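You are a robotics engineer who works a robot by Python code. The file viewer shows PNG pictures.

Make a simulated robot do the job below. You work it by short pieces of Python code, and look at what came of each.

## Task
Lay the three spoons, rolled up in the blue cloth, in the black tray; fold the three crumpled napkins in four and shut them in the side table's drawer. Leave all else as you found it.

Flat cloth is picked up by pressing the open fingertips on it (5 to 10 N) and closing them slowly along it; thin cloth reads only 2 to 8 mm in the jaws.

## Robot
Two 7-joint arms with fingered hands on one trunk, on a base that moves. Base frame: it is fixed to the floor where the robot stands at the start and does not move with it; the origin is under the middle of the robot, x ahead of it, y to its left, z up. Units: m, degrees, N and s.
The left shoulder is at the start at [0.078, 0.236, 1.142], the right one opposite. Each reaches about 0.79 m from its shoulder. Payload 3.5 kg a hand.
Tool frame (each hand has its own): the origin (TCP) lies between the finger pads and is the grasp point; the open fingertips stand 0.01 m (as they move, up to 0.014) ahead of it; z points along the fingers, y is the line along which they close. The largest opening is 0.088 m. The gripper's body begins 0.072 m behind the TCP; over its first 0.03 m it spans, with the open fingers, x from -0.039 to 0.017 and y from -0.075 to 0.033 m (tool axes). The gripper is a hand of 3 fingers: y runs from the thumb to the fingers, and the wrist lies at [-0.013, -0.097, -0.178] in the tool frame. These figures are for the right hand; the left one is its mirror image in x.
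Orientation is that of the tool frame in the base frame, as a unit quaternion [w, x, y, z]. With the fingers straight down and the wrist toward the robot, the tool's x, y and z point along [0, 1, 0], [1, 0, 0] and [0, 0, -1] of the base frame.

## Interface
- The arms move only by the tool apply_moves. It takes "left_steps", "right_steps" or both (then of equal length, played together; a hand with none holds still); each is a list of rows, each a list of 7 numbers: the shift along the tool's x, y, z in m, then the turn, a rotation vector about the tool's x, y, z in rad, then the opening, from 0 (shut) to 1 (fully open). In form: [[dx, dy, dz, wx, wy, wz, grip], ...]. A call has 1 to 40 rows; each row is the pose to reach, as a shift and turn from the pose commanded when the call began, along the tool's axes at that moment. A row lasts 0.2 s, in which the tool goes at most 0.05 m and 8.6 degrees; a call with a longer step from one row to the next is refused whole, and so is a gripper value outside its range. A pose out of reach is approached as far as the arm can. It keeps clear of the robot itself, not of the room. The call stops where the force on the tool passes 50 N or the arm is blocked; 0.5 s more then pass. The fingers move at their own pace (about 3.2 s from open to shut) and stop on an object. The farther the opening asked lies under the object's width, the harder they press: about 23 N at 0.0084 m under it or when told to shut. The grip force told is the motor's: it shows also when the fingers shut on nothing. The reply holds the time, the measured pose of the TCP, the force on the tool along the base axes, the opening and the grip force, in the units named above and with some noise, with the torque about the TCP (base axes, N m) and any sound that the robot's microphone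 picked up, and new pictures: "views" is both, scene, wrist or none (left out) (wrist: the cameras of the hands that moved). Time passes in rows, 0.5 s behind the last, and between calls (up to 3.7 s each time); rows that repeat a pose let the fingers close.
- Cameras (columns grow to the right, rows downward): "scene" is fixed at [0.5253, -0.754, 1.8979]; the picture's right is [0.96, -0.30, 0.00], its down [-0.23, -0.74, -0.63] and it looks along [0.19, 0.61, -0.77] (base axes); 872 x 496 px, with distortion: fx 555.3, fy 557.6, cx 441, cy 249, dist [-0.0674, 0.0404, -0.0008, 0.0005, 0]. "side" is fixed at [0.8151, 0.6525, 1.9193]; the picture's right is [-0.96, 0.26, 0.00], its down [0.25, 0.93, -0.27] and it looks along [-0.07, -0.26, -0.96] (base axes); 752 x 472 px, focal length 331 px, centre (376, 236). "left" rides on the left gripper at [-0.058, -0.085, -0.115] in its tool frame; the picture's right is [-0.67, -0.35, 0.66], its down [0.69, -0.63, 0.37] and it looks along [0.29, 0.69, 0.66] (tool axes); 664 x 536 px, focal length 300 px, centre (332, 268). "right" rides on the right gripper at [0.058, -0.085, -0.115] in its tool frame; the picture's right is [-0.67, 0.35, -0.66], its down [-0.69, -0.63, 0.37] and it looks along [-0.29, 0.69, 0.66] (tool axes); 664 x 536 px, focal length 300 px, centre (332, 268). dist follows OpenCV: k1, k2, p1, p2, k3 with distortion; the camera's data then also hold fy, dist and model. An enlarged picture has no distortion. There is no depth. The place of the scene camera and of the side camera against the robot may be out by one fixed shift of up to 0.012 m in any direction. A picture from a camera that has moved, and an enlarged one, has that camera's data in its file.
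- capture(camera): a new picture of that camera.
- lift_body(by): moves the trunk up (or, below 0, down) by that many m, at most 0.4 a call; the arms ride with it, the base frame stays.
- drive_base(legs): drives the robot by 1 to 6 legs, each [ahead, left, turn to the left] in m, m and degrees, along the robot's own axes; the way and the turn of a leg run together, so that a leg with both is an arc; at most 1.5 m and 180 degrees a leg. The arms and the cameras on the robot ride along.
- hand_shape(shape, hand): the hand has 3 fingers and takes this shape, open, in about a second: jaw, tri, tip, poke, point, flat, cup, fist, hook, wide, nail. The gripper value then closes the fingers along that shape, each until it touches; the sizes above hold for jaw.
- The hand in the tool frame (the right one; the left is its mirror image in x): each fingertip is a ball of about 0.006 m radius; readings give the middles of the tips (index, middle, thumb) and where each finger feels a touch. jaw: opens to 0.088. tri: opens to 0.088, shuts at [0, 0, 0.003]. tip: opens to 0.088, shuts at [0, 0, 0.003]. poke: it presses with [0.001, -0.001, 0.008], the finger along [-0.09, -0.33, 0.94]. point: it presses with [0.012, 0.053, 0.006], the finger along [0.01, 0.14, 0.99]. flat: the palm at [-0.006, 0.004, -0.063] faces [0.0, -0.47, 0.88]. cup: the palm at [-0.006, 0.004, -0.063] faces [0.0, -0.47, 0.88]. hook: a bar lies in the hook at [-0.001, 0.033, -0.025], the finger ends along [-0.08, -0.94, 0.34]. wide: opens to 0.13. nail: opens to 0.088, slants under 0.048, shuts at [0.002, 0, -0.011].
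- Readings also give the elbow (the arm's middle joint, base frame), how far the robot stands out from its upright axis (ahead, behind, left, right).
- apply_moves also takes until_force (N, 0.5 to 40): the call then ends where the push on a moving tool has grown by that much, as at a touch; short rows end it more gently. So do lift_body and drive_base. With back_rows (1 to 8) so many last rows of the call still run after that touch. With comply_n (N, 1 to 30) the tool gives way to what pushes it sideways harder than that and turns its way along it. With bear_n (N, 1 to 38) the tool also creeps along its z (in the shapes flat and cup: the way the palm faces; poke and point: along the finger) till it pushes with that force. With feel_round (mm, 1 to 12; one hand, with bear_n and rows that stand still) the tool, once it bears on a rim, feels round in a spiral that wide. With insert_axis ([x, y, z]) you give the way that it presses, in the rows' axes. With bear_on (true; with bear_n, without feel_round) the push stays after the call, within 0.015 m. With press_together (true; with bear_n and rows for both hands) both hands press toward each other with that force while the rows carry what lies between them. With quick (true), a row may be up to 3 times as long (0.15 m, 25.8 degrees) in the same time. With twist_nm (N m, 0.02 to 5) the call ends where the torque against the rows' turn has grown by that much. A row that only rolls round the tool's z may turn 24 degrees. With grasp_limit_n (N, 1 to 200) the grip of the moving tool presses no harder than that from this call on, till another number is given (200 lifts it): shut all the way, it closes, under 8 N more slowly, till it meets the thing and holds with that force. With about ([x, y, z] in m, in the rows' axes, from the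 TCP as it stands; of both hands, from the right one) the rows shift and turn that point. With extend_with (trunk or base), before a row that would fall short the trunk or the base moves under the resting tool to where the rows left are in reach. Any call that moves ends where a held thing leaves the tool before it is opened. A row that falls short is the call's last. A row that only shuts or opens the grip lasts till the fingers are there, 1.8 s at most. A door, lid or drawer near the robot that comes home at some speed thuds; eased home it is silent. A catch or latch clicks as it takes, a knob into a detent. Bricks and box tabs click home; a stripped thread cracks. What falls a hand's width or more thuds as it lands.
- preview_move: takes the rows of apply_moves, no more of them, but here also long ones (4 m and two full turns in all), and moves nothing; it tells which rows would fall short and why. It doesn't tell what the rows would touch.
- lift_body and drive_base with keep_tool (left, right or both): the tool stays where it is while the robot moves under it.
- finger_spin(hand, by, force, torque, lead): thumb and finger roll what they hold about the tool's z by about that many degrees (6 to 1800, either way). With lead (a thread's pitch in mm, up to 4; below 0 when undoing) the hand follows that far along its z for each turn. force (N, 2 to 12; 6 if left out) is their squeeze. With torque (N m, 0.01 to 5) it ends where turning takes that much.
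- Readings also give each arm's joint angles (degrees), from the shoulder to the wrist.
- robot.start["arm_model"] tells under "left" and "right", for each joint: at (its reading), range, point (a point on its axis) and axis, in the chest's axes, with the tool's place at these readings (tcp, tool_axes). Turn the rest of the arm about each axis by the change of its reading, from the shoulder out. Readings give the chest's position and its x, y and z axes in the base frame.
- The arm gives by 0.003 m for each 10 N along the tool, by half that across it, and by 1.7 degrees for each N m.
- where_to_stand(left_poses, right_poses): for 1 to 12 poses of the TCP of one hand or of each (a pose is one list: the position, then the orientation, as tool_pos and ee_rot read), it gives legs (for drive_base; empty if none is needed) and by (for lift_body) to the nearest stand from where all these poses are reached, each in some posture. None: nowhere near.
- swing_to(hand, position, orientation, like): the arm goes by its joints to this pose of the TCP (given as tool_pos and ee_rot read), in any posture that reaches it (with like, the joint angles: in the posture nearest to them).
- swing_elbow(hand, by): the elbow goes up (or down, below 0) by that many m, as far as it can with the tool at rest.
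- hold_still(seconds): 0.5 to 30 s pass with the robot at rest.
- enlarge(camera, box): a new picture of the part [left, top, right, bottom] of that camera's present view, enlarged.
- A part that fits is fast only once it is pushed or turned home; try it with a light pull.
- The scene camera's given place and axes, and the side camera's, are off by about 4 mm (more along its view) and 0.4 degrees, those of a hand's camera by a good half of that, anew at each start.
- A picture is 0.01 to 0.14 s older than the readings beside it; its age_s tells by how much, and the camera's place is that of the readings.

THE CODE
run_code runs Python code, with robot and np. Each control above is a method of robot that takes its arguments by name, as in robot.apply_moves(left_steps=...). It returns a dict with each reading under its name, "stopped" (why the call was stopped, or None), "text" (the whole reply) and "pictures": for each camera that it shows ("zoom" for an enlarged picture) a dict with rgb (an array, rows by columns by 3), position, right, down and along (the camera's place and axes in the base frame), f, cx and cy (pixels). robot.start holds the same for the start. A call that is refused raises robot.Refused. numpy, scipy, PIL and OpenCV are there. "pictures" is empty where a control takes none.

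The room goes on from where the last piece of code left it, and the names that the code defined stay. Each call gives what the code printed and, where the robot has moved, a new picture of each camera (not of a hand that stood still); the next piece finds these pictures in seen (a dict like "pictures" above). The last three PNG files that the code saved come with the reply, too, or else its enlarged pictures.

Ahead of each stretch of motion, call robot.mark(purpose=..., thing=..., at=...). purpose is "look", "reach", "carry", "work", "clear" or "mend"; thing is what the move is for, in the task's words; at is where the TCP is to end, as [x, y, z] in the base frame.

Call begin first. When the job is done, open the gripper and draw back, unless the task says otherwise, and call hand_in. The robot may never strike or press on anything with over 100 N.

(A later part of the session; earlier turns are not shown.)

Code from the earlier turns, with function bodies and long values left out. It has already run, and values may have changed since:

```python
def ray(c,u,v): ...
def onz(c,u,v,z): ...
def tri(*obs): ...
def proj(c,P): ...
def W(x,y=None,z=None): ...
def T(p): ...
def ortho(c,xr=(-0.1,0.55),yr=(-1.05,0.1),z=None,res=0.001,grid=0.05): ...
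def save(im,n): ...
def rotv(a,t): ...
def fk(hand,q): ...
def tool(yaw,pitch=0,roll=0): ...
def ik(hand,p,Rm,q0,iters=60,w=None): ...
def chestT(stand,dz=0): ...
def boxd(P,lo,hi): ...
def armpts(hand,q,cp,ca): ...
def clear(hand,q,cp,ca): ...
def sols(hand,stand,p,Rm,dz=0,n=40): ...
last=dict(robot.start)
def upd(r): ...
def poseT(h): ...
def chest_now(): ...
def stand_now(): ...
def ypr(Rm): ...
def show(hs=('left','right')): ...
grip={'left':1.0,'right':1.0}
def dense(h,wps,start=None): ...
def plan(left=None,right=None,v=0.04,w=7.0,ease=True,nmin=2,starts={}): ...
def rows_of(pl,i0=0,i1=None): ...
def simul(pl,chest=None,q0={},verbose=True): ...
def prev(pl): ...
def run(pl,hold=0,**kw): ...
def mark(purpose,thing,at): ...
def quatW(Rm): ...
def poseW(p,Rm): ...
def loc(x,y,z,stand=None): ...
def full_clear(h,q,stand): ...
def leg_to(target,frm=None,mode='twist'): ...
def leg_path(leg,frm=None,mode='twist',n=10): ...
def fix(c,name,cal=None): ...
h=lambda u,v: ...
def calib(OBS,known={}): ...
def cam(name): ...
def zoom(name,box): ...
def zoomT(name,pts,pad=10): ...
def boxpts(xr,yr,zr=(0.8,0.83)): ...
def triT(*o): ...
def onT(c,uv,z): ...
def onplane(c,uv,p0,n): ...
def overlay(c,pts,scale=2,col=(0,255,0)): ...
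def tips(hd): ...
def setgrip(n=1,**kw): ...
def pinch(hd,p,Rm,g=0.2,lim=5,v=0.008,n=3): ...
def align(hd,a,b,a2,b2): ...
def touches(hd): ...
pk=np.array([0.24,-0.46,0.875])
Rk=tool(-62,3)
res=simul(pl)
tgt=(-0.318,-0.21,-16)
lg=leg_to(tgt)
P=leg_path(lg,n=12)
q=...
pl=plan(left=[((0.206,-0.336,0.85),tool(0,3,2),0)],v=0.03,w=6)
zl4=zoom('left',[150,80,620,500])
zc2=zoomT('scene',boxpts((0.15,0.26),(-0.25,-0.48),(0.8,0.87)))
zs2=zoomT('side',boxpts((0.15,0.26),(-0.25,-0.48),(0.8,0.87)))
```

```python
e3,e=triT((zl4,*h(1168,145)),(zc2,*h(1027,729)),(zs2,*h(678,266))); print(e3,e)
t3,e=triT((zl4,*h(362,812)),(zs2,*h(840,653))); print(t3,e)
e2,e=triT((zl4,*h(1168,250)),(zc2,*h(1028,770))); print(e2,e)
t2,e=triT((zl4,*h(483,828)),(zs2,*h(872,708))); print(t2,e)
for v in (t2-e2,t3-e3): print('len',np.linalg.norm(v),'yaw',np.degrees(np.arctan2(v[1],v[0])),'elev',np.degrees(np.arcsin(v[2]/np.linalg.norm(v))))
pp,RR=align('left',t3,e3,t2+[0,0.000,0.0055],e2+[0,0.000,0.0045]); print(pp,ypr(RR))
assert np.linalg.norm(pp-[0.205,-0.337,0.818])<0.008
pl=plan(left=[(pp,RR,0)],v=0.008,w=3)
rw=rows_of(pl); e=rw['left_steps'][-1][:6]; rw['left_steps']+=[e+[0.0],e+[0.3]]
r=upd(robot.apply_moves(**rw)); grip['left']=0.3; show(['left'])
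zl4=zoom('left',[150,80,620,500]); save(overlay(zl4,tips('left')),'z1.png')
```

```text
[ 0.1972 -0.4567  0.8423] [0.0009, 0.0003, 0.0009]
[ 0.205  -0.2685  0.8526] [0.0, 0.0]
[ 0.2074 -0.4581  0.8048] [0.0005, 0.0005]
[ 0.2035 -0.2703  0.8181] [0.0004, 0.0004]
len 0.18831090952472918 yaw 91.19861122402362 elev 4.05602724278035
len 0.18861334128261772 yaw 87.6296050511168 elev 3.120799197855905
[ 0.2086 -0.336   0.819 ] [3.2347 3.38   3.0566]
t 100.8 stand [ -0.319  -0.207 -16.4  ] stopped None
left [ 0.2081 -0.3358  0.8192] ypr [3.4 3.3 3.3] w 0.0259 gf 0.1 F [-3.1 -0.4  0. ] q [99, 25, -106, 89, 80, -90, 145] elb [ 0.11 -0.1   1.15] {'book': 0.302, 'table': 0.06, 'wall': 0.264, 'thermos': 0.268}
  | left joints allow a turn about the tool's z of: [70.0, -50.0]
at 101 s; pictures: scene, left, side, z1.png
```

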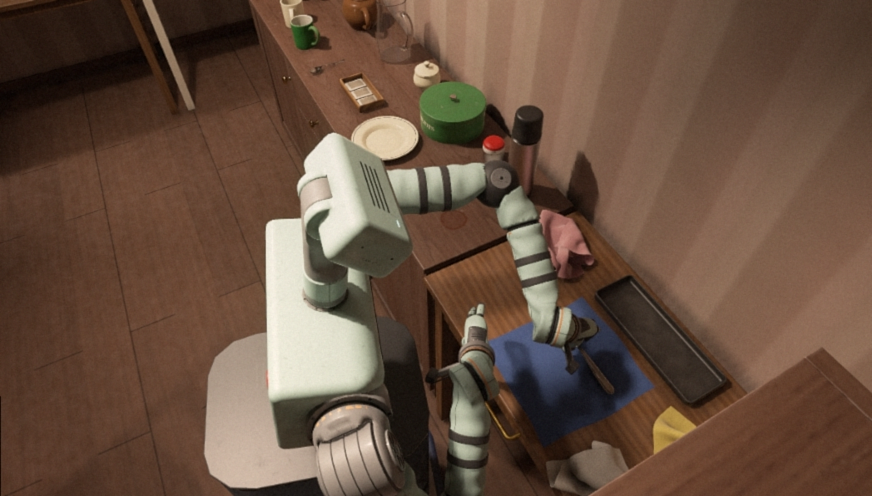

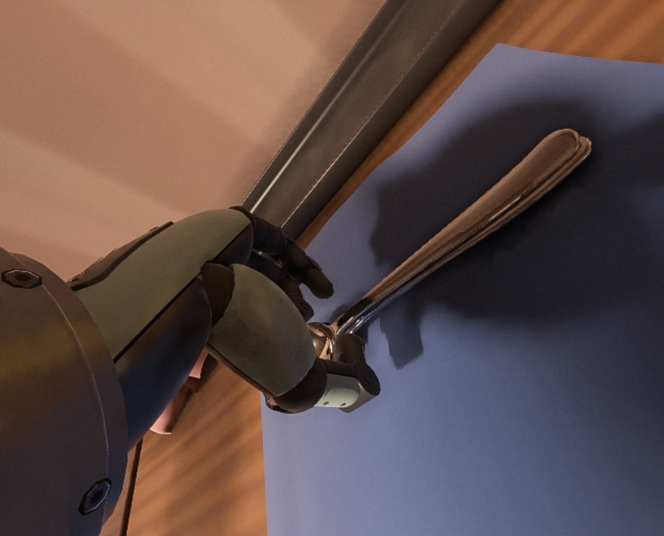

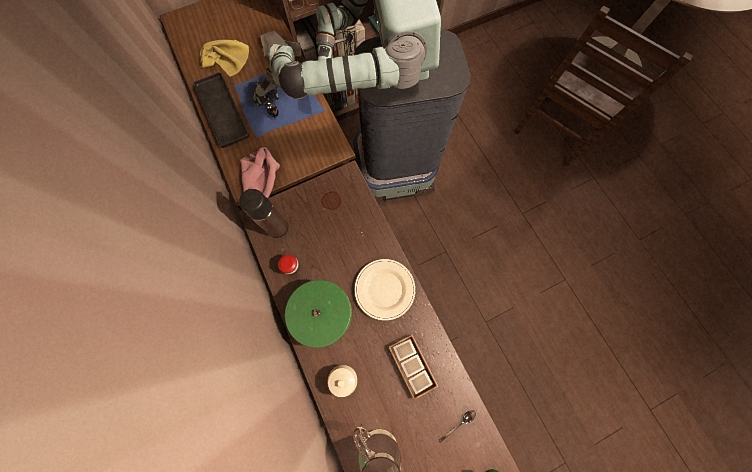

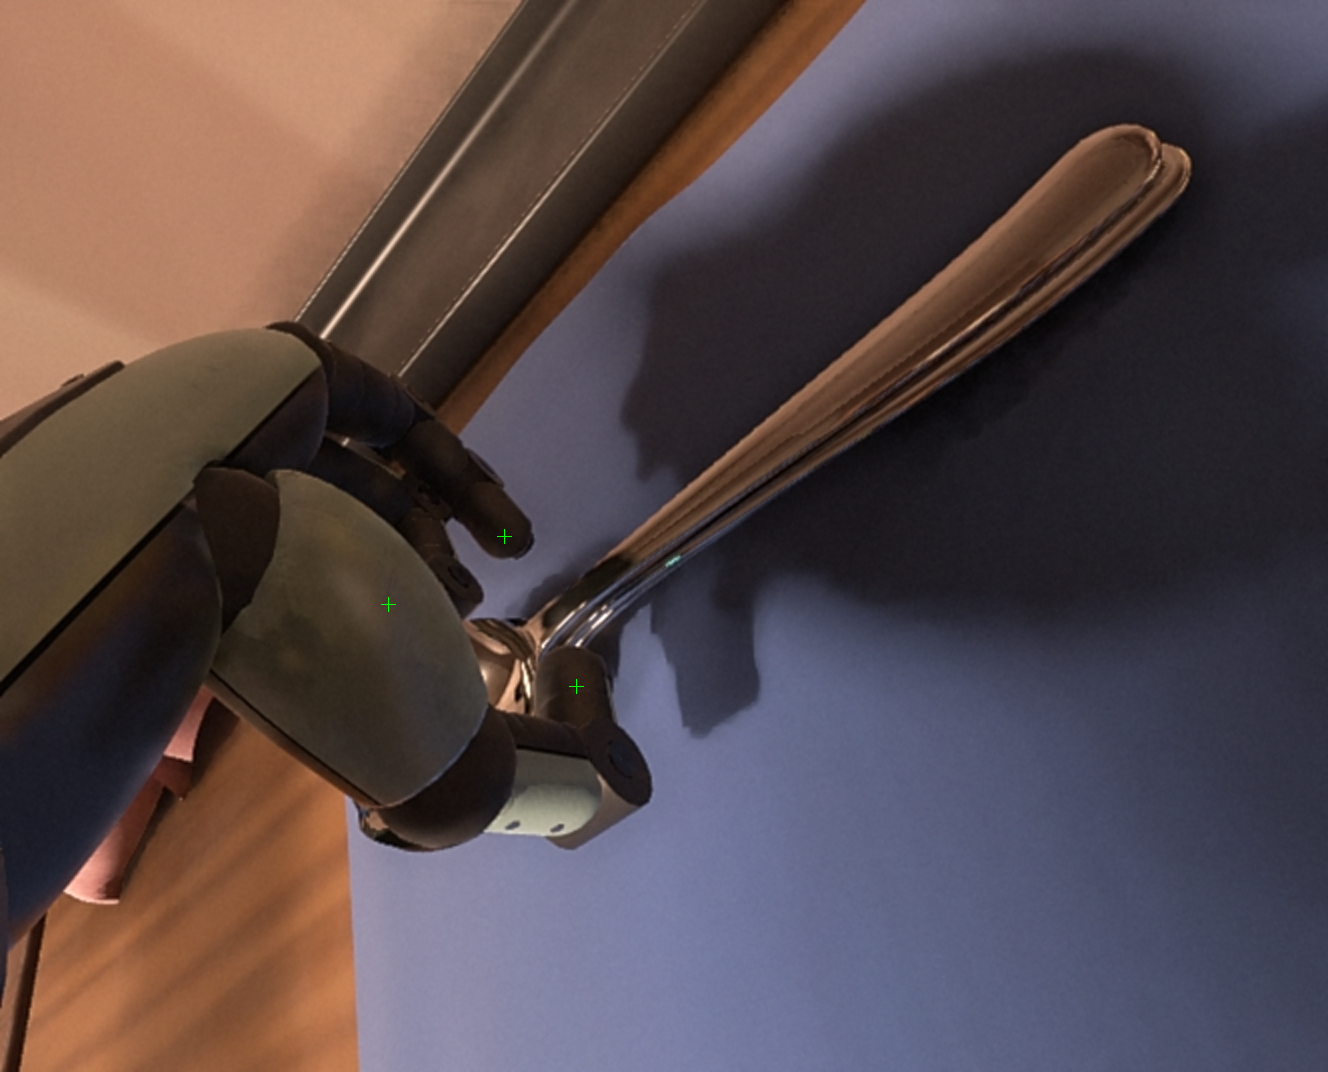

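```python
tgt=(-0.285,-0.21,-5)
for hd,p,Rm in [('right',(0.29,-0.465,0.81),tool(90)),('left',(0.29,-0.255,0.81),tool(-90)),('right',(0.03,-0.455,0.81),tool(90)),('left',(0.03,-0.25,0.81),tool(-90)),('right',(0.385,-0.43,0.83),tool(10,15)),('left',(0.385,-0.34,0.83),tool(0,15))]:
    cp,ca=chestT(tgt); q,ok=ik(hd,ca.T@(np.array(p)-cp),ca.T@Rm,last[hd+'_joint angles'],iters=100); c,pts=clear(hd,q,cp,ca); print(hd,p,ok,q.round(0),c,pts[3].round(2))
mark('reach','the blue cloth',(0.29,-0.255,0.81))
pl=plan(left=[((0.208,-0.335,0.855),tool(-5,3),0.35),((0.215,-0.33,0.875),tool(-50),0.6)],v=0.02); simul(pl); r=run(pl)
r=upd(robot.hand_shape(shape='jaw',hand='left')); grip['left']=1.0
lg=leg_to(tgt); P=leg_path(lg); print(lg,min(full_clear('right',last['right_joint angles'],s) for s in P))
r=upd(robot.drive_base(legs=[lg])); show()
```

```text
right (0.29, -0.465, 0.81) True [  63.   35.  -35.   47.  122. -101.  -54.] {'book': 0.069, 'table': 0.05, 'wall': 0.122, 'thermos': 0.562} [ 0.02 -0.58  1.01]
left (0.29, -0.255, 0.81) True [ 109.   17. -145.   58.   20.   43.   67.] {'book': 0.53, 'table': 0.05, 'wall': 0.122, 'thermos': 0.204} [ 0.11 -0.05  1.17]
right (0.03, -0.455, 0.81) True [ 19.  64. -25. 123. 113. -81. -32.] {'book': -0.055, 'table': 0.05, 'wall': 0.226, 'thermos': 0.631} [-0.19 -0.72  0.99]
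left (0.03, -0.25, 0.81) True [ 105.   36. -120.  124.   27.  -25.   78.] {'book': 0.435, 'table': 0.05, 'wall': 0.304, 'thermos': 0.211} [0.12 0.04 1.19]
right (0.385, -0.43, 0.83) True [ 48.  20. -14.  73.  39. -62.  25.] {'book': 0.102, 'table': 0.059, 'wall': 0.102, 'thermos': 0.479} [-0.03 -0.53  0.93]
left (0.385, -0.34, 0.83) True [  93.    1. -101.   36.   62.  -60.  106.] {'book': 0.403, 'table': 0.059, 'wall': 0.102, 'thermos': 0.293} [ 0.08 -0.12  1.08]
left rows 10 bad [] {'book': 0.302, 'table': 0.057, 'wall': 0.239, 'thermos': 0.219} q end [ 100.   45. -102.   98.   70.  -43.   73.] elb [0.12 0.01 1.18] max dq 11.0
[0.03421021788179559, 0.003561029714139603, 11.399999999999999] 0.075
t 106.0 stand [-0.287 -0.213 -4.6  ] stopped None
left [ 0.2624 -0.2232  0.8748] ypr [-38.5   0.1  -0.1] w 0.0814 gf 0.1 F [-2.  -0.9 -2.3] q [102, 45, -103, 99, 69, -43, 75] elb [0.1  0.09 1.19] {'book': 0.49, 'table': 0.117, 'wall': 0.199, 'thermos': 0.197}
right [ 0.0241 -0.1864  0.9098] ypr [65.1 24.9  0.3] w 0.0878 gf 0.1 F [-0.7 -1.2 -1.3] q [26, 21, -41, 140, 58, -83, 25] elb [-0.14 -0.54  0.86] {'book': 0.092, 'table': 0.094, 'wall': 0.402, 'thermos': 0.456}
at 106 s; pictures: scene, right, left, side
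```

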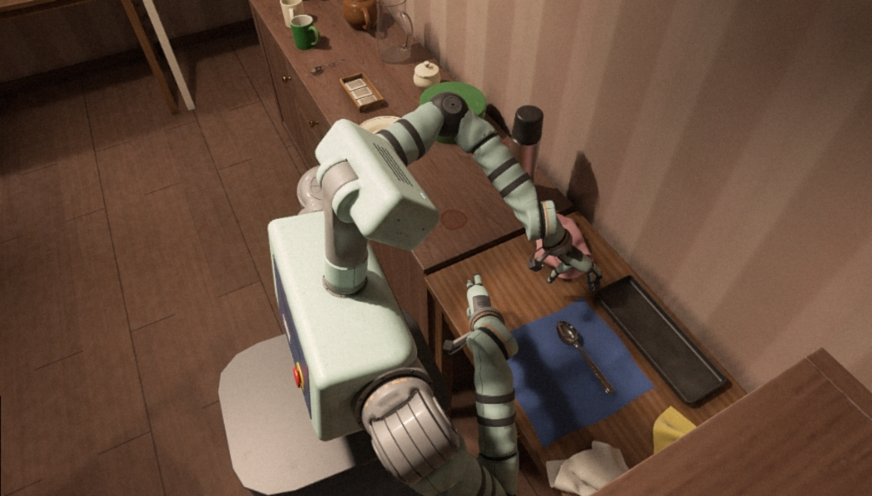

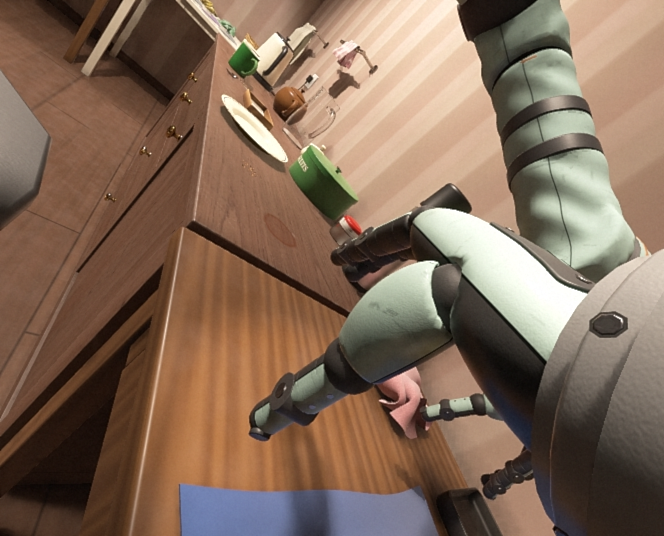

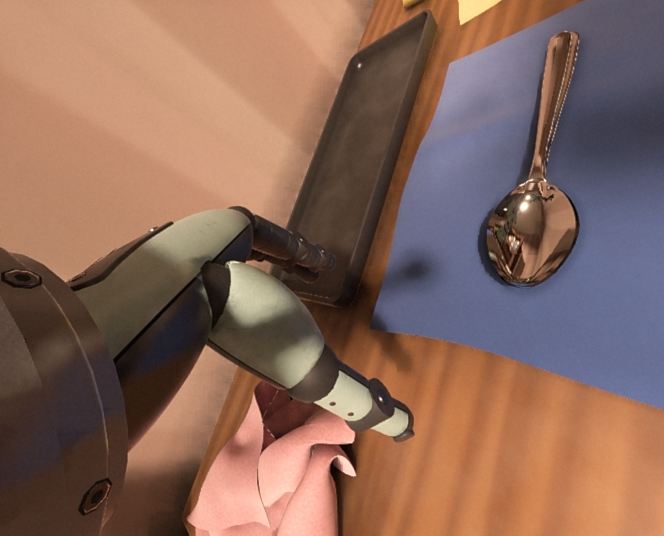

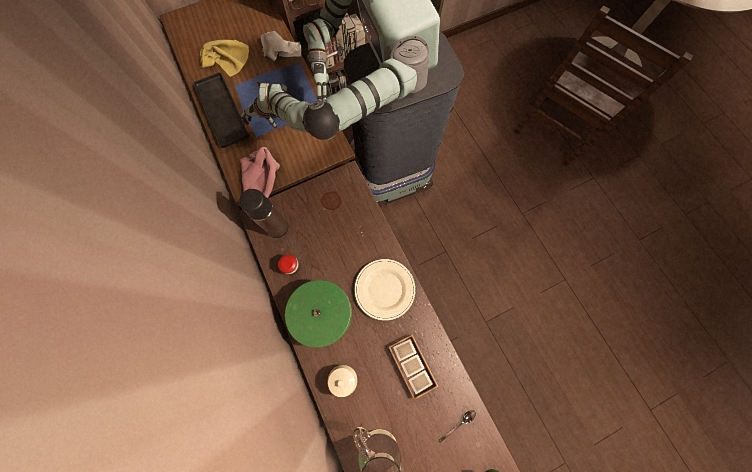

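```python
pl=plan(left=[((0.275,-0.235,0.86),tool(-65),0.7),((0.288,-0.247,0.84),tool(-88),0.41),((0.288,-0.247,0.814),tool(-88),0.41)],
        right=[((0.13,-0.38,0.90),tool(75,12),0.7),((0.275,-0.472,0.86),tool(88),0.41),((0.285,-0.4755,0.814),tool(88),0.41)],v=[0.04,0.04,0.015])
res=simul(pl); prev(pl)
cp,ca=chest_now()
for hd in ('left','right'):
    q=np.array(last[hd+'_joint angles'])
    for i in range(0,len(pl[hd][0])):
        q,ok=ik(hd,ca.T@(pl[hd][0][i]-cp),ca.T@pl[hd][1][i].as_matrix(),q); c,pts=clear(hd,q,cp,ca)
        if i%2==0: print(hd,i,q.round(0),pts[3].round(2),c['book'],c['table'])
```

```text
left rows 15 bad [] {'book': 0.49, 'table': 0.054, 'wall': 0.126, 'thermos': 0.161} q end [ 83.  31. -83.  61. 131. -53. -39.] elb [0.11 0.05 1.08] max dq 14.0
right rows 15 bad [] {'book': -0.039, 'table': 0.054, 'wall': 0.13, 'thermos': 0.455} q end [  61.   35.  -30.   49.  120. -102.  -51.] elb [ 0.01 -0.59  1.01] max dq 15.0
every row is in reach
left fingertips at the last pose, as now bent (base frame): [[1.053, -0.216, 0.811], [1.067, -0.214, 0.811], [1.036, -0.119, 0.813]]
right fingertips at the last pose, as now bent (base frame): [[1.075, -0.344, 0.813], [1.089, -0.341, 0.812], [1.095, -0.441, 0.814]]
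left 0 [ 101.   45. -104.   98.   70.  -42.   74.] [0.1  0.09 1.19] 0.49 0.115
left 2 [ 102.   44. -105.   96.   74.  -37.   62.] [0.1  0.08 1.19] 0.499 0.112
left 4 [ 102.   43. -106.   91.   86.  -29.   39.] [0.11 0.08 1.19] 0.513 0.107
left 6 [  98.   42. -103.   86.  104.  -29.   11.] [0.11 0.08 1.17] 0.528 0.101
left 8 [ 92.  40. -94.  78. 118. -38. -11.] [0.11 0.07 1.14] 0.531 0.094
left 10 [ 87.  36. -86.  68. 128. -49. -29.] [0.11 0.06 1.11] 0.534 0.086
left 12 [ 85.  33. -83.  63. 131. -54. -36.] [0.11 0.05 1.09] 0.535 0.074
left 14 [ 83.  32. -83.  61. 131. -53. -38.] [0.11 0.05 1.08] 0.535 0.058
right 0 [ 25.  21. -41. 139.  58. -82.  25.] [-0.14 -0.54  0.86] 0.091 0.094
right 2 [ 27.  31. -33. 139.  72. -79.  19.] [-0.13 -0.6   0.89] 0.039 0.099
right 4 [ 29.  44. -25. 132.  92. -76.   6.] [-0.13 -0.65  0.93] -0.016 0.121
right 6 [ 34.  50. -22. 119. 108. -80.  -8.] [-0.12 -0.67  0.96] -0.038 0.132
right 8 [ 43.  50. -24.  99. 120. -89. -21.] [-0.08 -0.67  0.99] -0.031 0.126
right 10 [  57.   44.  -29.   70.  125. -101.  -36.] [-0.02 -0.63  1.01] 0.011 0.11
right 12 [  61.   39.  -31.   56.  123. -105.  -44.] [ 0.   -0.6   1.02] 0.044 0.088
right 14 [  62.   36.  -30.   50.  120. -103.  -50.] [ 0.01 -0.59  1.01] 0.057 0.06
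at 109 s; pictures: scene, side
```

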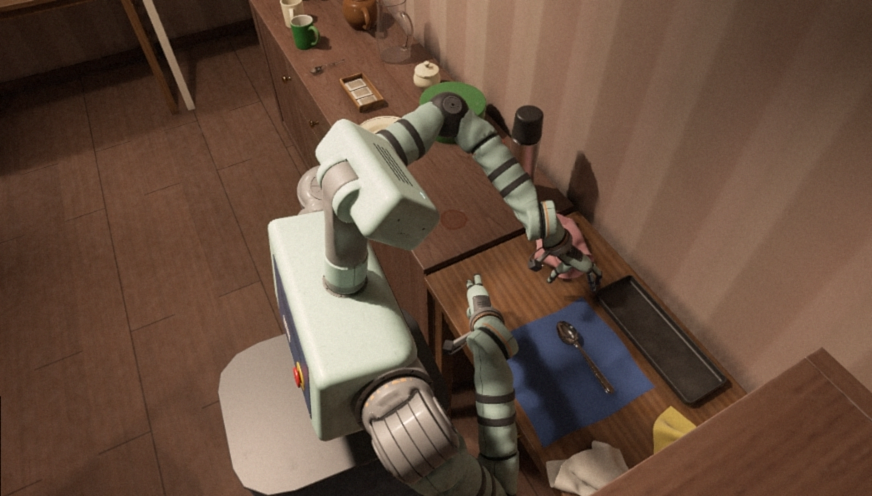

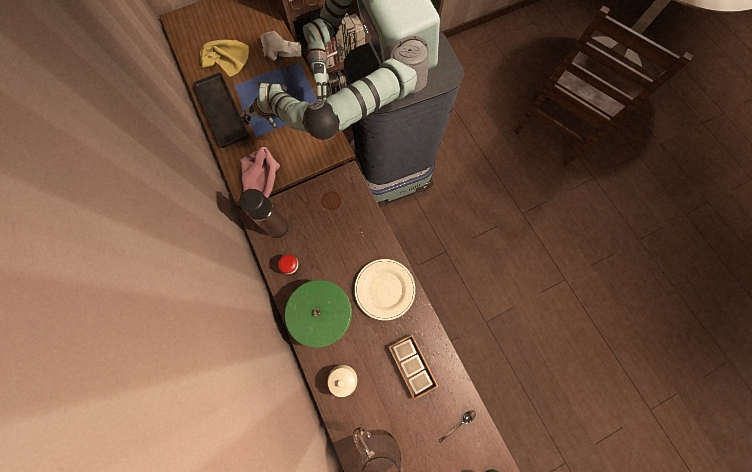

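```python
def trace(hd,wps,q=None,start=None,chest=None,every=0,v=0.04):
    pl=plan(**{hd:wps},v=v,starts={hd:start} if start is not None else {}); cp,ca=chest or chest_now()
    q=np.array(last[hd+'_joint angles']) if q is None else q; mb=mt=9;bad=0
    for i in range(len(pl[hd][0])):
        q,ok=ik(hd,ca.T@(pl[hd][0][i]-cp),ca.T@pl[hd][1][i].as_matrix(),q); c,pts=clear(hd,q,cp,ca); bad+=not ok
        mb=min(mb,c['book']); mt=min(mt,float((boxd(np.array([pts[3],(pts[3]+pts[5])/2]),[0,-1,0.66],[0.47,2,0.80])-0.055).min()))
        if every and i%every==0: print('   ',i,q.round(0),pts[3].round(2),c['book'])
    print(hd,'book',mb,'elbow-table',round(mt,3),'bad',bad,'q',q.round(0),'elb',pts[3].round(2))
    return q,(pl[hd][0][-1],pl[hd][1][-1].as_matrix())
for y1 in (88,60,45):
    print('yaw',y1)
    q,s=trace('right',[((0.17,-0.31,0.89),tool(45,10),0.7),((0.27,-0.45,0.86),tool(min(y1,60)),0.41),((0.285,-0.4755,0.814),tool(y1),0.41)])
    q,s=trace('right',[((0.25,-0.457,0.87),tool(min(y1,65))),((0.19,-0.457,0.86),tool(min(y1,50))),((0.165,-0.457,0.825),tool(45))],q,s)
    q,s=trace('right',[((0.15,-0.457,0.88),tool(40)),((0.045,-0.465,0.85),tool(35)),((0.035,-0.468,0.812),tool(35))],q,s)
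```

```text
yaw 88
right book 0.014 elbow-table 0.081 bad 0 q [  60.   32.  -21.   48.  114. -108.  -49.] elb [ 0.01 -0.58  1.  ]
right book -0.033 elbow-table 0.117 bad 0 q [ 27.  47. -19. 111.  84. -83.  12.] elb [-0.14 -0.67  0.94]
right book -0.055 elbow-table 0.117 bad 0 q [ -0.  52. -11. 137.  70. -79.  25.] elb [-0.27 -0.69  0.94]
yaw 60
right book 0.015 elbow-table 0.081 bad 0 q [ 49.  36. -19.  69.  98. -89. -23.] elb [-0.04 -0.61  0.96]
right book -0.03 elbow-table 0.113 bad 0 q [ 27.  46. -18. 111.  84. -85.  11.] elb [-0.14 -0.66  0.93]
right book -0.055 elbow-table 0.115 bad 0 q [ -1.  51. -10. 137.  70. -80.  25.] elb [-0.28 -0.68  0.93]
yaw 45
right book 0.015 elbow-table 0.081 bad 0 q [ 45.  36. -18.  78.  86. -83.  -7.] elb [-0.05 -0.61  0.95]
right book -0.024 elbow-table 0.104 bad 0 q [ 26.  44. -16. 111.  84. -87.  11.] elb [-0.14 -0.66  0.93]
right book -0.055 elbow-table 0.112 bad 0 q [ -1.  48.  -9. 137.  71. -83.  24.] elb [-0.28 -0.68  0.93]
at 109 s; pictures: none, as the robot has not moved
```

```python
def elbow_to(hd,q,s,dz,chest=None):
    cp,ca=chest or chest_now(); p=ca.T@(s[0]-cp); Rm=ca.T@s[1]; ez=lambda q:(ca@fk(hd,q)[2][3]+cp)[2]; z0=ez(q)
    for it in range(300):
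        pc,Rc,pts,axs=fk(hd,q); J=np.r_[np.cross(axs,pc-pts).T,axs.T]; nv=np.linalg.svd(J)[2][-1]
        g=ez(q+nv*0.5)-ez(q-nv*0.5); e=z0+dz-ez(q)
        if abs(e)<0.002 or abs(g)<2e-4: break
        q2,ok=ik(hd,p,Rm,q+nv*np.sign(g*e)*1.0)
        if not ok: break
        q=q2
    print('  elbow',(ca@fk(hd,q)[2][3]+cp).round(2),q.round(0)); return q
for dz in (-0.03,-0.05,-0.08):
    print('dz',dz)
    q,s=trace('right',[((0.22,-0.27,0.89),tool(45,10),0.7)])
    q=elbow_to('right',q,s,dz)
    q,s=trace('right',[((0.275,-0.45,0.86),tool(70),0.41),((0.285,-0.4755,0.814),tool(85),0.41)],q,s)
    q,s=trace('right',[((0.25,-0.457,0.87),tool(65)),((0.19,-0.457,0.86),tool(50)),((0.165,-0.457,0.825),tool(45))],q,s)
    q,s=trace('right',[((0.15,-0.457,0.88),tool(40)),((0.045,-0.465,0.85),tool(35)),((0.035,-0.468,0.812),tool(35))],q,s)
print('other stands')
for st_,dz in [((-0.29,-0.12,-5),0),((-0.29,-0.14,-12),0),((-0.28,-0.12,-5),0.08)]:
    ch=chestT(st_,dz); print(st_,dz)
    q=np.array(last['right_joint angles']); p,Rm,_,_=fk('right',q); s=(ch[1]@p+ch[0],ch[1]@Rm)
    q,s=trace('right',[((0.17,-0.28,0.89),tool(45,10),0.7),((0.27,-0.45,0.86),tool(60),0.41),((0.285,-0.4755,0.814),tool(70),0.41)],q,s,ch)
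    q,s=trace('right',[((0.25,-0.457,0.87),tool(65)),((0.19,-0.457,0.86),tool(50)),((0.165,-0.457,0.825),tool(45))],q,s,ch)
    q,s=trace('right',[((0.15,-0.457,0.88),tool(40)),((0.045,-0.465,0.85),tool(35)),((0.035,-0.468,0.812),tool(35))],q,s,ch)
```

```text
dz -0.03
right book 0.082 elbow-table 0.068 bad 0 q [ 45.  23. -29. 107.  67. -88.  29.] elb [-0.04 -0.55  0.92]
  elbow [-0.06 -0.5   0.89] [ 40.  12. -19. 107.  64. -98.  23.]
right book 0.061 elbow-table 0.055 bad 0 q [  57.   27.   -7.   51.  104. -114.  -44.] elb [ 0.   -0.56  0.98]
right book 0.017 elbow-table 0.093 bad 0 q [  24.   32.   -6.  111.   83. -101.   10.] elb [-0.15 -0.61  0.89]
right book -0.01 elbow-table 0.093 bad 0 q [ -2.  32.  -1. 137.  75. -99.  18.] elb [-0.29 -0.61  0.88]
dz -0.05
right book 0.082 elbow-table 0.068 bad 0 q [ 45.  23. -29. 107.  67. -88.  29.] elb [-0.04 -0.55  0.92]
  elbow [-0.08 -0.43  0.88] [  37.   -2.   -8.  107.   60. -109.   15.]
right book 0.104 elbow-table 0.052 bad 0 q [  57.   19.    8.   51.   93. -124.  -42.] elb [ 0.01 -0.53  0.97]
right book 0.086 elbow-table 0.066 bad 0 q [  24.   14.    7.  111.   81. -120.    7.] elb [-0.14 -0.53  0.86]
right book 0.074 elbow-table 0.076 bad 0 q [  -1.    9.   10.  137.   78. -121.   11.] elb [-0.28 -0.51  0.83]
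dz -0.08
right book 0.082 elbow-table 0.068 bad 0 q [ 45.  23. -29. 107.  67. -88.  29.] elb [-0.04 -0.55  0.92]
  elbow [-0.08 -0.43  0.88] [  37.   -2.   -8.  107.   60. -109.   15.]
right book 0.104 elbow-table 0.052 bad 0 q [  57.   19.    8.   51.   93. -124.  -42.] elb [ 0.01 -0.53  0.97]
right book 0.086 elbow-table 0.066 bad 0 q [  24.   14.    7.  111.   81. -120.    7.] elb [-0.14 -0.53  0.86]
right book 0.074 elbow-table 0.076 bad 0 q [  -1.    9.   10.  137.   78. -121.   11.] elb [-0.28 -0.51  0.83]
other stands
(-0.29, -0.12, -5) 0
right book 0.07 elbow-table 0.095 bad 0 q [  55.   40.  -17.   48.  111. -100.  -46.] elb [-0.02 -0.53  1.  ]
right book 0.032 elbow-table 0.129 bad 0 q [ 22.  53. -10. 103.  96. -82.  -5.] elb [-0.17 -0.6   0.96]
right book 0.002 elbow-table 0.129 bad 0 q [ -9.  56.   6. 128.  86. -73.   4.] elb [-0.31 -0.61  0.97]
(-0.29, -0.14, -12) 0
right book 0.074 elbow-table 0.109 bad 0 q [ 66.  29. -21.  36. 107. -98. -50.] elb [-0.02 -0.52  1.02]
right book 0.032 elbow-table 0.122 bad 0 q [ 34.  45. -18.  99.  93. -86.  -2.] elb [-0.17 -0.6   0.94]
right book -0.005 elbow-table 0.122 bad 0 q [  6.  53.  -8. 126.  83. -79.  10.] elb [-0.31 -0.62  0.94]
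(-0.28, -0.12, -5) 0.08
right book 0.073 elbow-table 0.137 bad 0 q [ 54.  36. -22.  36. 110. -89. -61.] elb [-0.01 -0.51  1.06]
right book 0.037 elbow-table 0.162 bad 0 q [ 19.  52. -18.  96.  90. -67. -16.] elb [-0.17 -0.6   1.03]
right book 0.007 elbow-table 0.162 bad 0 q [-11.  57.  -8. 119.  76. -54.  -6.] elb [-0.31 -0.61  1.05]
at 109 s; pictures: none, as the robot has not moved
```

```python
mark('reach','the blue cloth',(0.285,-0.4755,0.81))
pl=plan(left=[((0.275,-0.235,0.865),tool(-62),0.7),((0.288,-0.247,0.845),tool(-86),0.41)],
        right=[((0.11,-0.24,0.90),tool(50,15),0.7),((0.205,-0.37,0.88),tool(35,5),0.41)],v=0.04)
res=simul(pl); prev(pl)
r=run(pl); show()
r=upd(robot.swing_elbow(hand='right',by=-0.07)); show(['right'])
```

```text
left rows 9 bad [] {'book': 0.49, 'table': 0.085, 'wall': 0.129, 'thermos': 0.161} q end [ 87.  34. -85.  66. 131. -52. -33.] elb [0.11 0.05 1.1 ] max dq 21.0
right rows 9 bad [] {'book': 0.035, 'table': 0.067, 'wall': 0.261, 'thermos': 0.432} q end [ 37.  33. -21. 114.  71. -95.  35.] elb [-0.08 -0.6   0.92] max dq 4.0
every row is in reach
left fingertips at the last pose, as now bent (base frame): [[1.055, -0.215, 0.842], [1.069, -0.214, 0.842], [1.034, -0.119, 0.844]]
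right fingertips at the last pose, as now bent (base frame): [[1.019, -0.265, 0.883], [1.03, -0.273, 0.882], [0.954, -0.339, 0.875]]
t 112.7 stand [-0.287 -0.213 -4.6  ] stopped None
left [ 0.287  -0.2474  0.8452] ypr [-85.8  -0.1   0. ] w 0.0364 gf 0.1 F [-2.9  0.6  0. ] q [86, 35, -84, 68, 129, -52, -31] elb [0.11 0.06 1.1 ] {'book': 0.533, 'table': 0.088, 'wall': 0.133, 'thermos': 0.161}
right [ 0.2042 -0.3694  0.8804] ypr [35.2  5.1  0.1] w 0.0364 gf 0.0 F [-0.9 -0.  -0.8] q [37, 33, -21, 115, 71, -95, 36] elb [-0.08 -0.6   0.92] {'book': 0.033, 'table': 0.081, 'wall': 0.265, 'thermos': 0.487}
  | left joints allow a turn about the tool's z of: [40.0, -20.0]
  | right joints allow a turn about the tool's z of: [90.0, -270.0]
t 113.7 stand [-0.287 -0.213 -4.6  ] stopped None
right [ 0.2043 -0.3686  0.8808] ypr [35.2  5.2  0.2] w 0.0367 gf 0.1 F [-1.1 -1.4 -3.6] q [32, 10, -4, 115, 68, -115, 26] elb [-0.1  -0.5   0.87] {'book': 0.135, 'table': 0.059, 'wall': 0.265, 'thermos': 0.487}
  | right hand out of reach, approached as far as the arm can: row 1
at 114 s; pictures: scene, right, left, side
```

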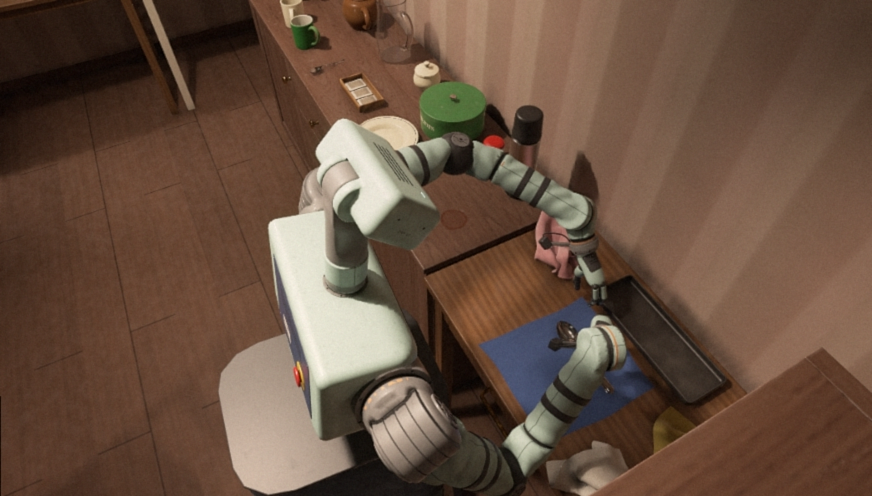

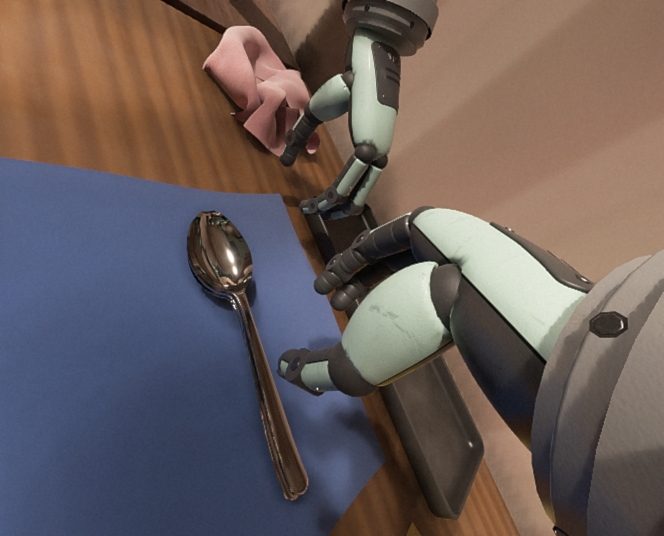

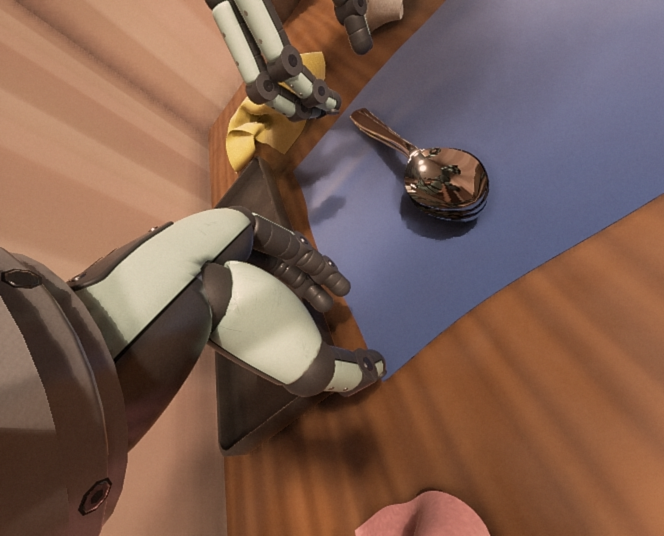

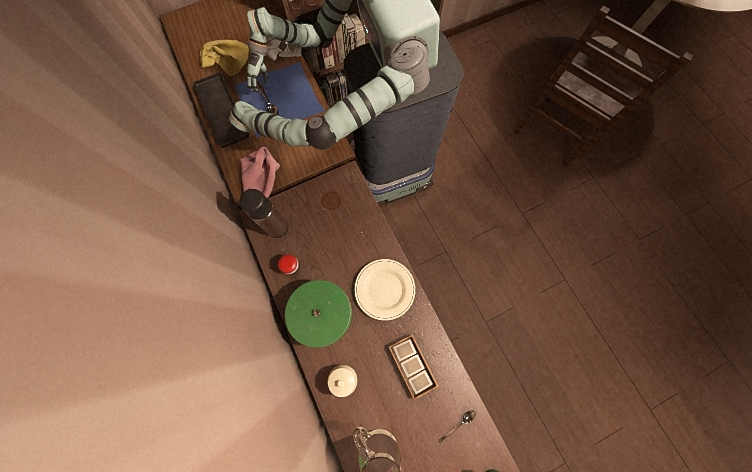

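```python
pl=plan(left=[((0.288,-0.247,0.835),tool(-87),0.41),((0.288,-0.247,0.813),tool(-88),0.41)],
        right=[((0.277,-0.468,0.845),tool(78),0.41),((0.285,-0.4755,0.813),tool(86),0.41)],v=[0.04,0.012])
res=simul(pl); prev(pl)
r=run(pl); show()
r=upd(robot.apply_moves(left_steps=[[0,0,0,0,0,0,0.41]]*5,right_steps=[[0,0,0,0,0,0,0.41]]*5,bear_n=7,grasp_limit_n=20)); show()
print(tips('left'),tips('right'))
def duo(name='z1.png',box=[230,180,470,460]):
    a=zoom('left',box); b=zoom('right',[664-box[2],box[1],664-box[0],box[3]])
    save(np.concatenate([overlay(a,tips('left'),1),overlay(b,tips('right'),1)],1),name); return a,b
a,b=duo()
```

```text
left rows 11 bad [] {'book': 0.534, 'table': 0.053, 'wall': 0.127, 'thermos': 0.161} q end [ 82.  31. -82.  60. 130. -54. -38.] elb [0.1  0.05 1.08] max dq 1.0
right rows 11 bad [] {'book': 0.086, 'table': 0.053, 'wall': 0.132, 'thermos': 0.487} q end [  57.   21.    4.   50.   96. -121.  -44.] elb [ 0.01 -0.54  0.97] max dq 9.0
every row is in reach
left fingertips at the last pose, as now bent (base frame): [[1.049, -0.192, 0.81], [1.062, -0.189, 0.81], [1.043, -0.143, 0.811]]
right fingertips at the last pose, as now bent (base frame): [[1.081, -0.37, 0.811], [1.095, -0.369, 0.811], [1.091, -0.418, 0.812]]
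t 116.3 stand [-0.287 -0.213 -4.6  ] stopped None
left [ 0.2882 -0.2483  0.8129] ypr [-88.4   0.1  -0. ] w 0.0364 gf 0.0 F [-0.5 -1.3 -0.1] q [82, 32, -82, 62, 129, -54, -38] elb [0.1  0.05 1.08] {'book': 0.533, 'table': 0.056, 'wall': 0.129, 'thermos': 0.163}
right [ 0.285  -0.4767  0.8135] ypr [85.8 -0.3 -0.4] w 0.0367 gf 0.1 F [-0.3 -1.4 -1. ] q [56, 24, -1, 54, 100, -120, -42] elb [ 0.   -0.55  0.97] {'book': 0.091, 'table': 0.057, 'wall': 0.136, 'thermos': 0.573}
  | left joints allow a turn about the tool's z of: [30.0, -20.0]
  | right joints allow a turn about the tool's z of: [210.0, -20.0]
t 117.5 stand [-0.287 -0.213 -4.6  ] stopped None
left [ 0.2884 -0.2488  0.8107] ypr [-88.3   0.5   0.2] w 0.0356 gf 0.1 F [ 0.2 -2.4  6.7] q [82, 31, -81, 61, 129, -54, -39] elb [0.1  0.05 1.07] {'book': 0.534, 'table': 0.053, 'wall': 0.129, 'thermos': 0.165}
right [ 0.2853 -0.4761  0.8105] ypr [85.7 -0.  -0.6] w 0.0364 gf 0.0 F [-0.5 -1.1  7.4] q [56, 23, -1, 52, 99, -118, -43] elb [ 0.   -0.55  0.97] {'book': 0.093, 'table': 0.054, 'wall': 0.136, 'thermos': 0.573}
  | left joints allow a turn about the tool's z of: [30.0, -20.0]
  | right joints allow a turn about the tool's z of: [210.0, -20.0]
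[array([ 0.2842, -0.2716,  0.8087]), array([ 0.2978, -0.2715,  0.8078]), array([ 0.287 , -0.2234,  0.8082])] [array([ 0.2815, -0.4518,  0.8077]), array([ 0.2957, -0.4533,  0.8073]), array([ 0.2832, -0.5009,  0.8089])]
at 118 s; pictures: scene, right, left, side, z1.png
```

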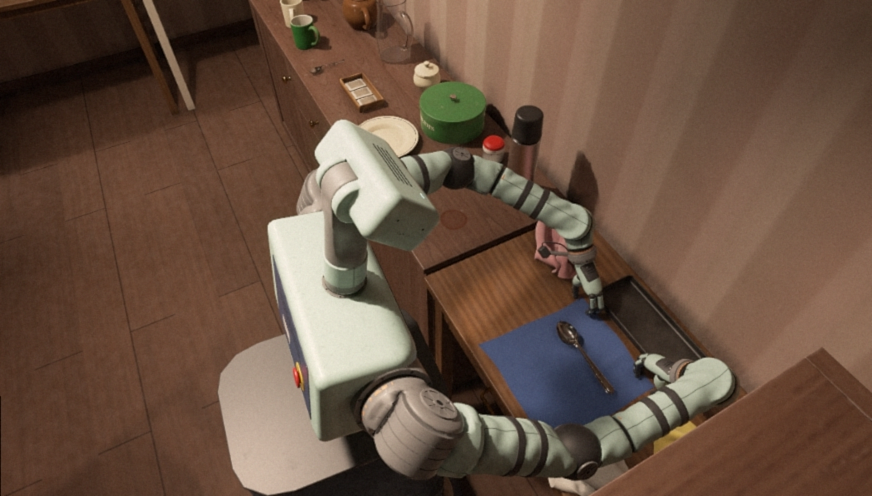

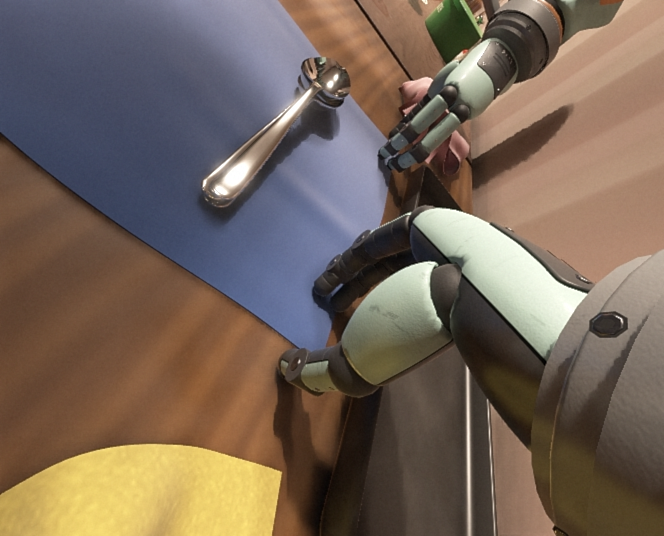

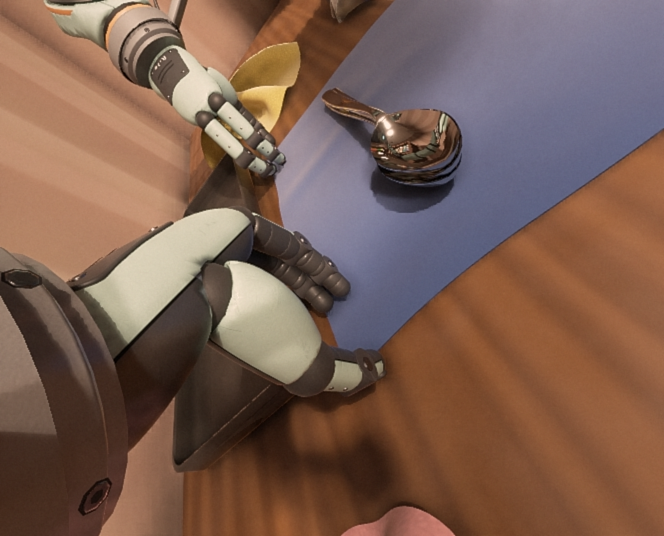

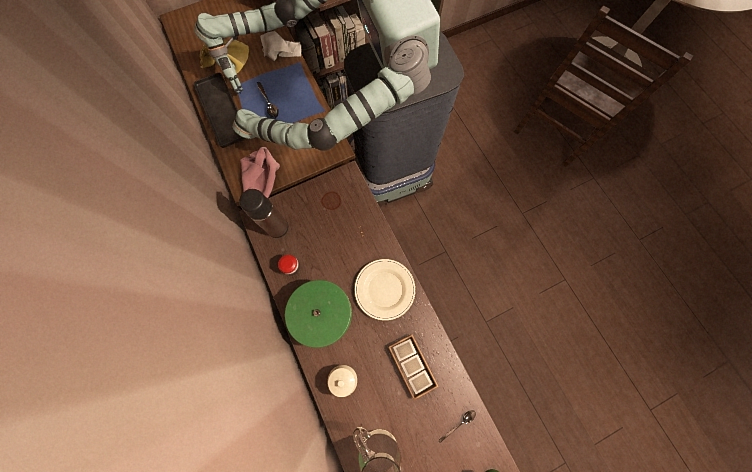

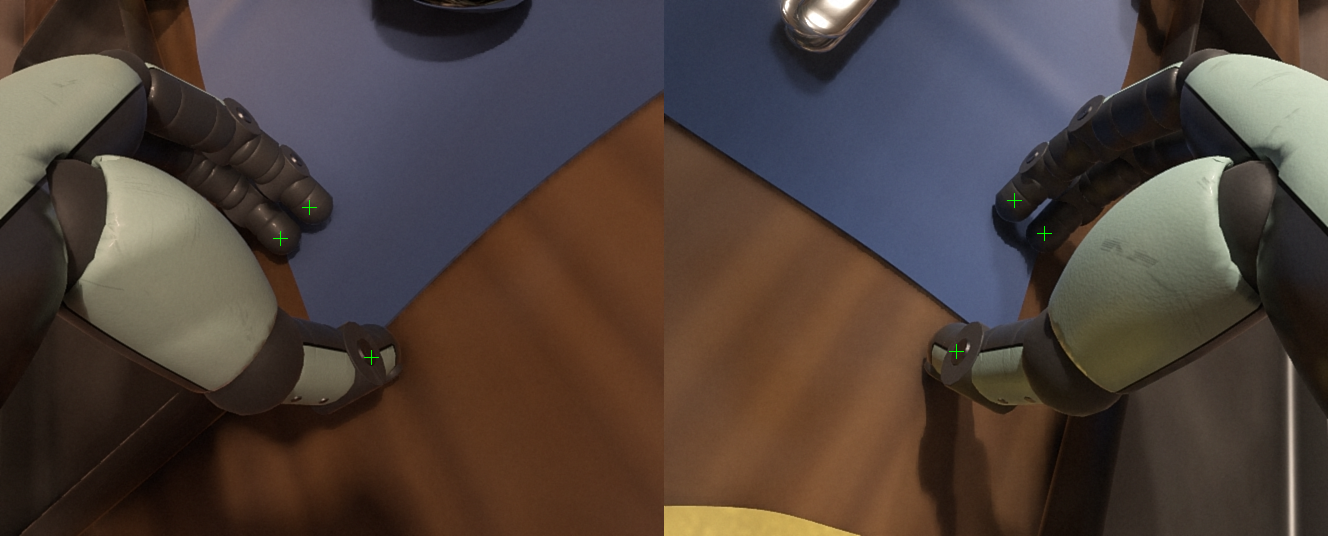

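```python
def sweep(hands,frac=0.5,bear=7,n=None,lim=20,tail=3):
    """close while pressing; frac=+0.5 keeps the fingers still, -0.5 the thumb, 0 closes evenly"""
    kw={}
    for hd in hands:
        g0=grip[hd]; m=n or int(np.ceil(max(grip[x] for x in hands)*0.088/0.004))
        f=frac[hd] if isinstance(frac,dict) else frac
        rows=[[0,f*0.088*g0*(i/m),0,0,0,0,g0*(1-i/m)] for i in range(1,m+1)]
        kw[hd+'_steps']=rows+[rows[-1]]*tail
    r=upd(robot.apply_moves(**kw,bear_n=bear,grasp_limit_n=lim))
    for hd in hands: grip[hd]=0
    return r
mark('work','the blue cloth',(0.288,-0.265,0.81))
r=sweep(['left','right']); show(); print(last['left_fingertips'],last['right_fingertips'])
a,b=duo()
```

```text
t 120.6 stand [-0.287 -0.213 -4.6  ] stopped None
left [ 0.2889 -0.2667  0.8094] ypr [-88.3   0.4   0.1] w 0.0058 gf 19.9 F [0.5 0.1 7. ] q [82, 28, -81, 58, 129, -54, -38] elb [0.1  0.03 1.07] {'book': 0.519, 'table': 0.053, 'wall': 0.128, 'thermos': 0.177}
right [ 0.2863 -0.4586  0.8094] ypr [85.8 -0.1 -0.5] w 0.0094 gf 20.0 F [-2.5 -2.2  6.8] q [56, 22, -2, 53, 98, -117, -42] elb [ 0.   -0.54  0.97] {'book': 0.1, 'table': 0.053, 'wall': 0.135, 'thermos': 0.555}
  | left joints allow a turn about the tool's z of: [20.0, -20.0]
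  | right joints allow a turn about the tool's z of: [210.0, -20.0]
[[-0.0082, 0.0039, 0.0025], [0.0084, 0.006, 0.0025], [0.0009, -0.0019, -0.0014]] [[0.0022, 0.0088, 0.0006], [-0.0089, 0.0067, 0.0027], [-0.0008, -0.0016, -0.001]]
at 121 s; pictures: scene, right, left, side, z1.png
```

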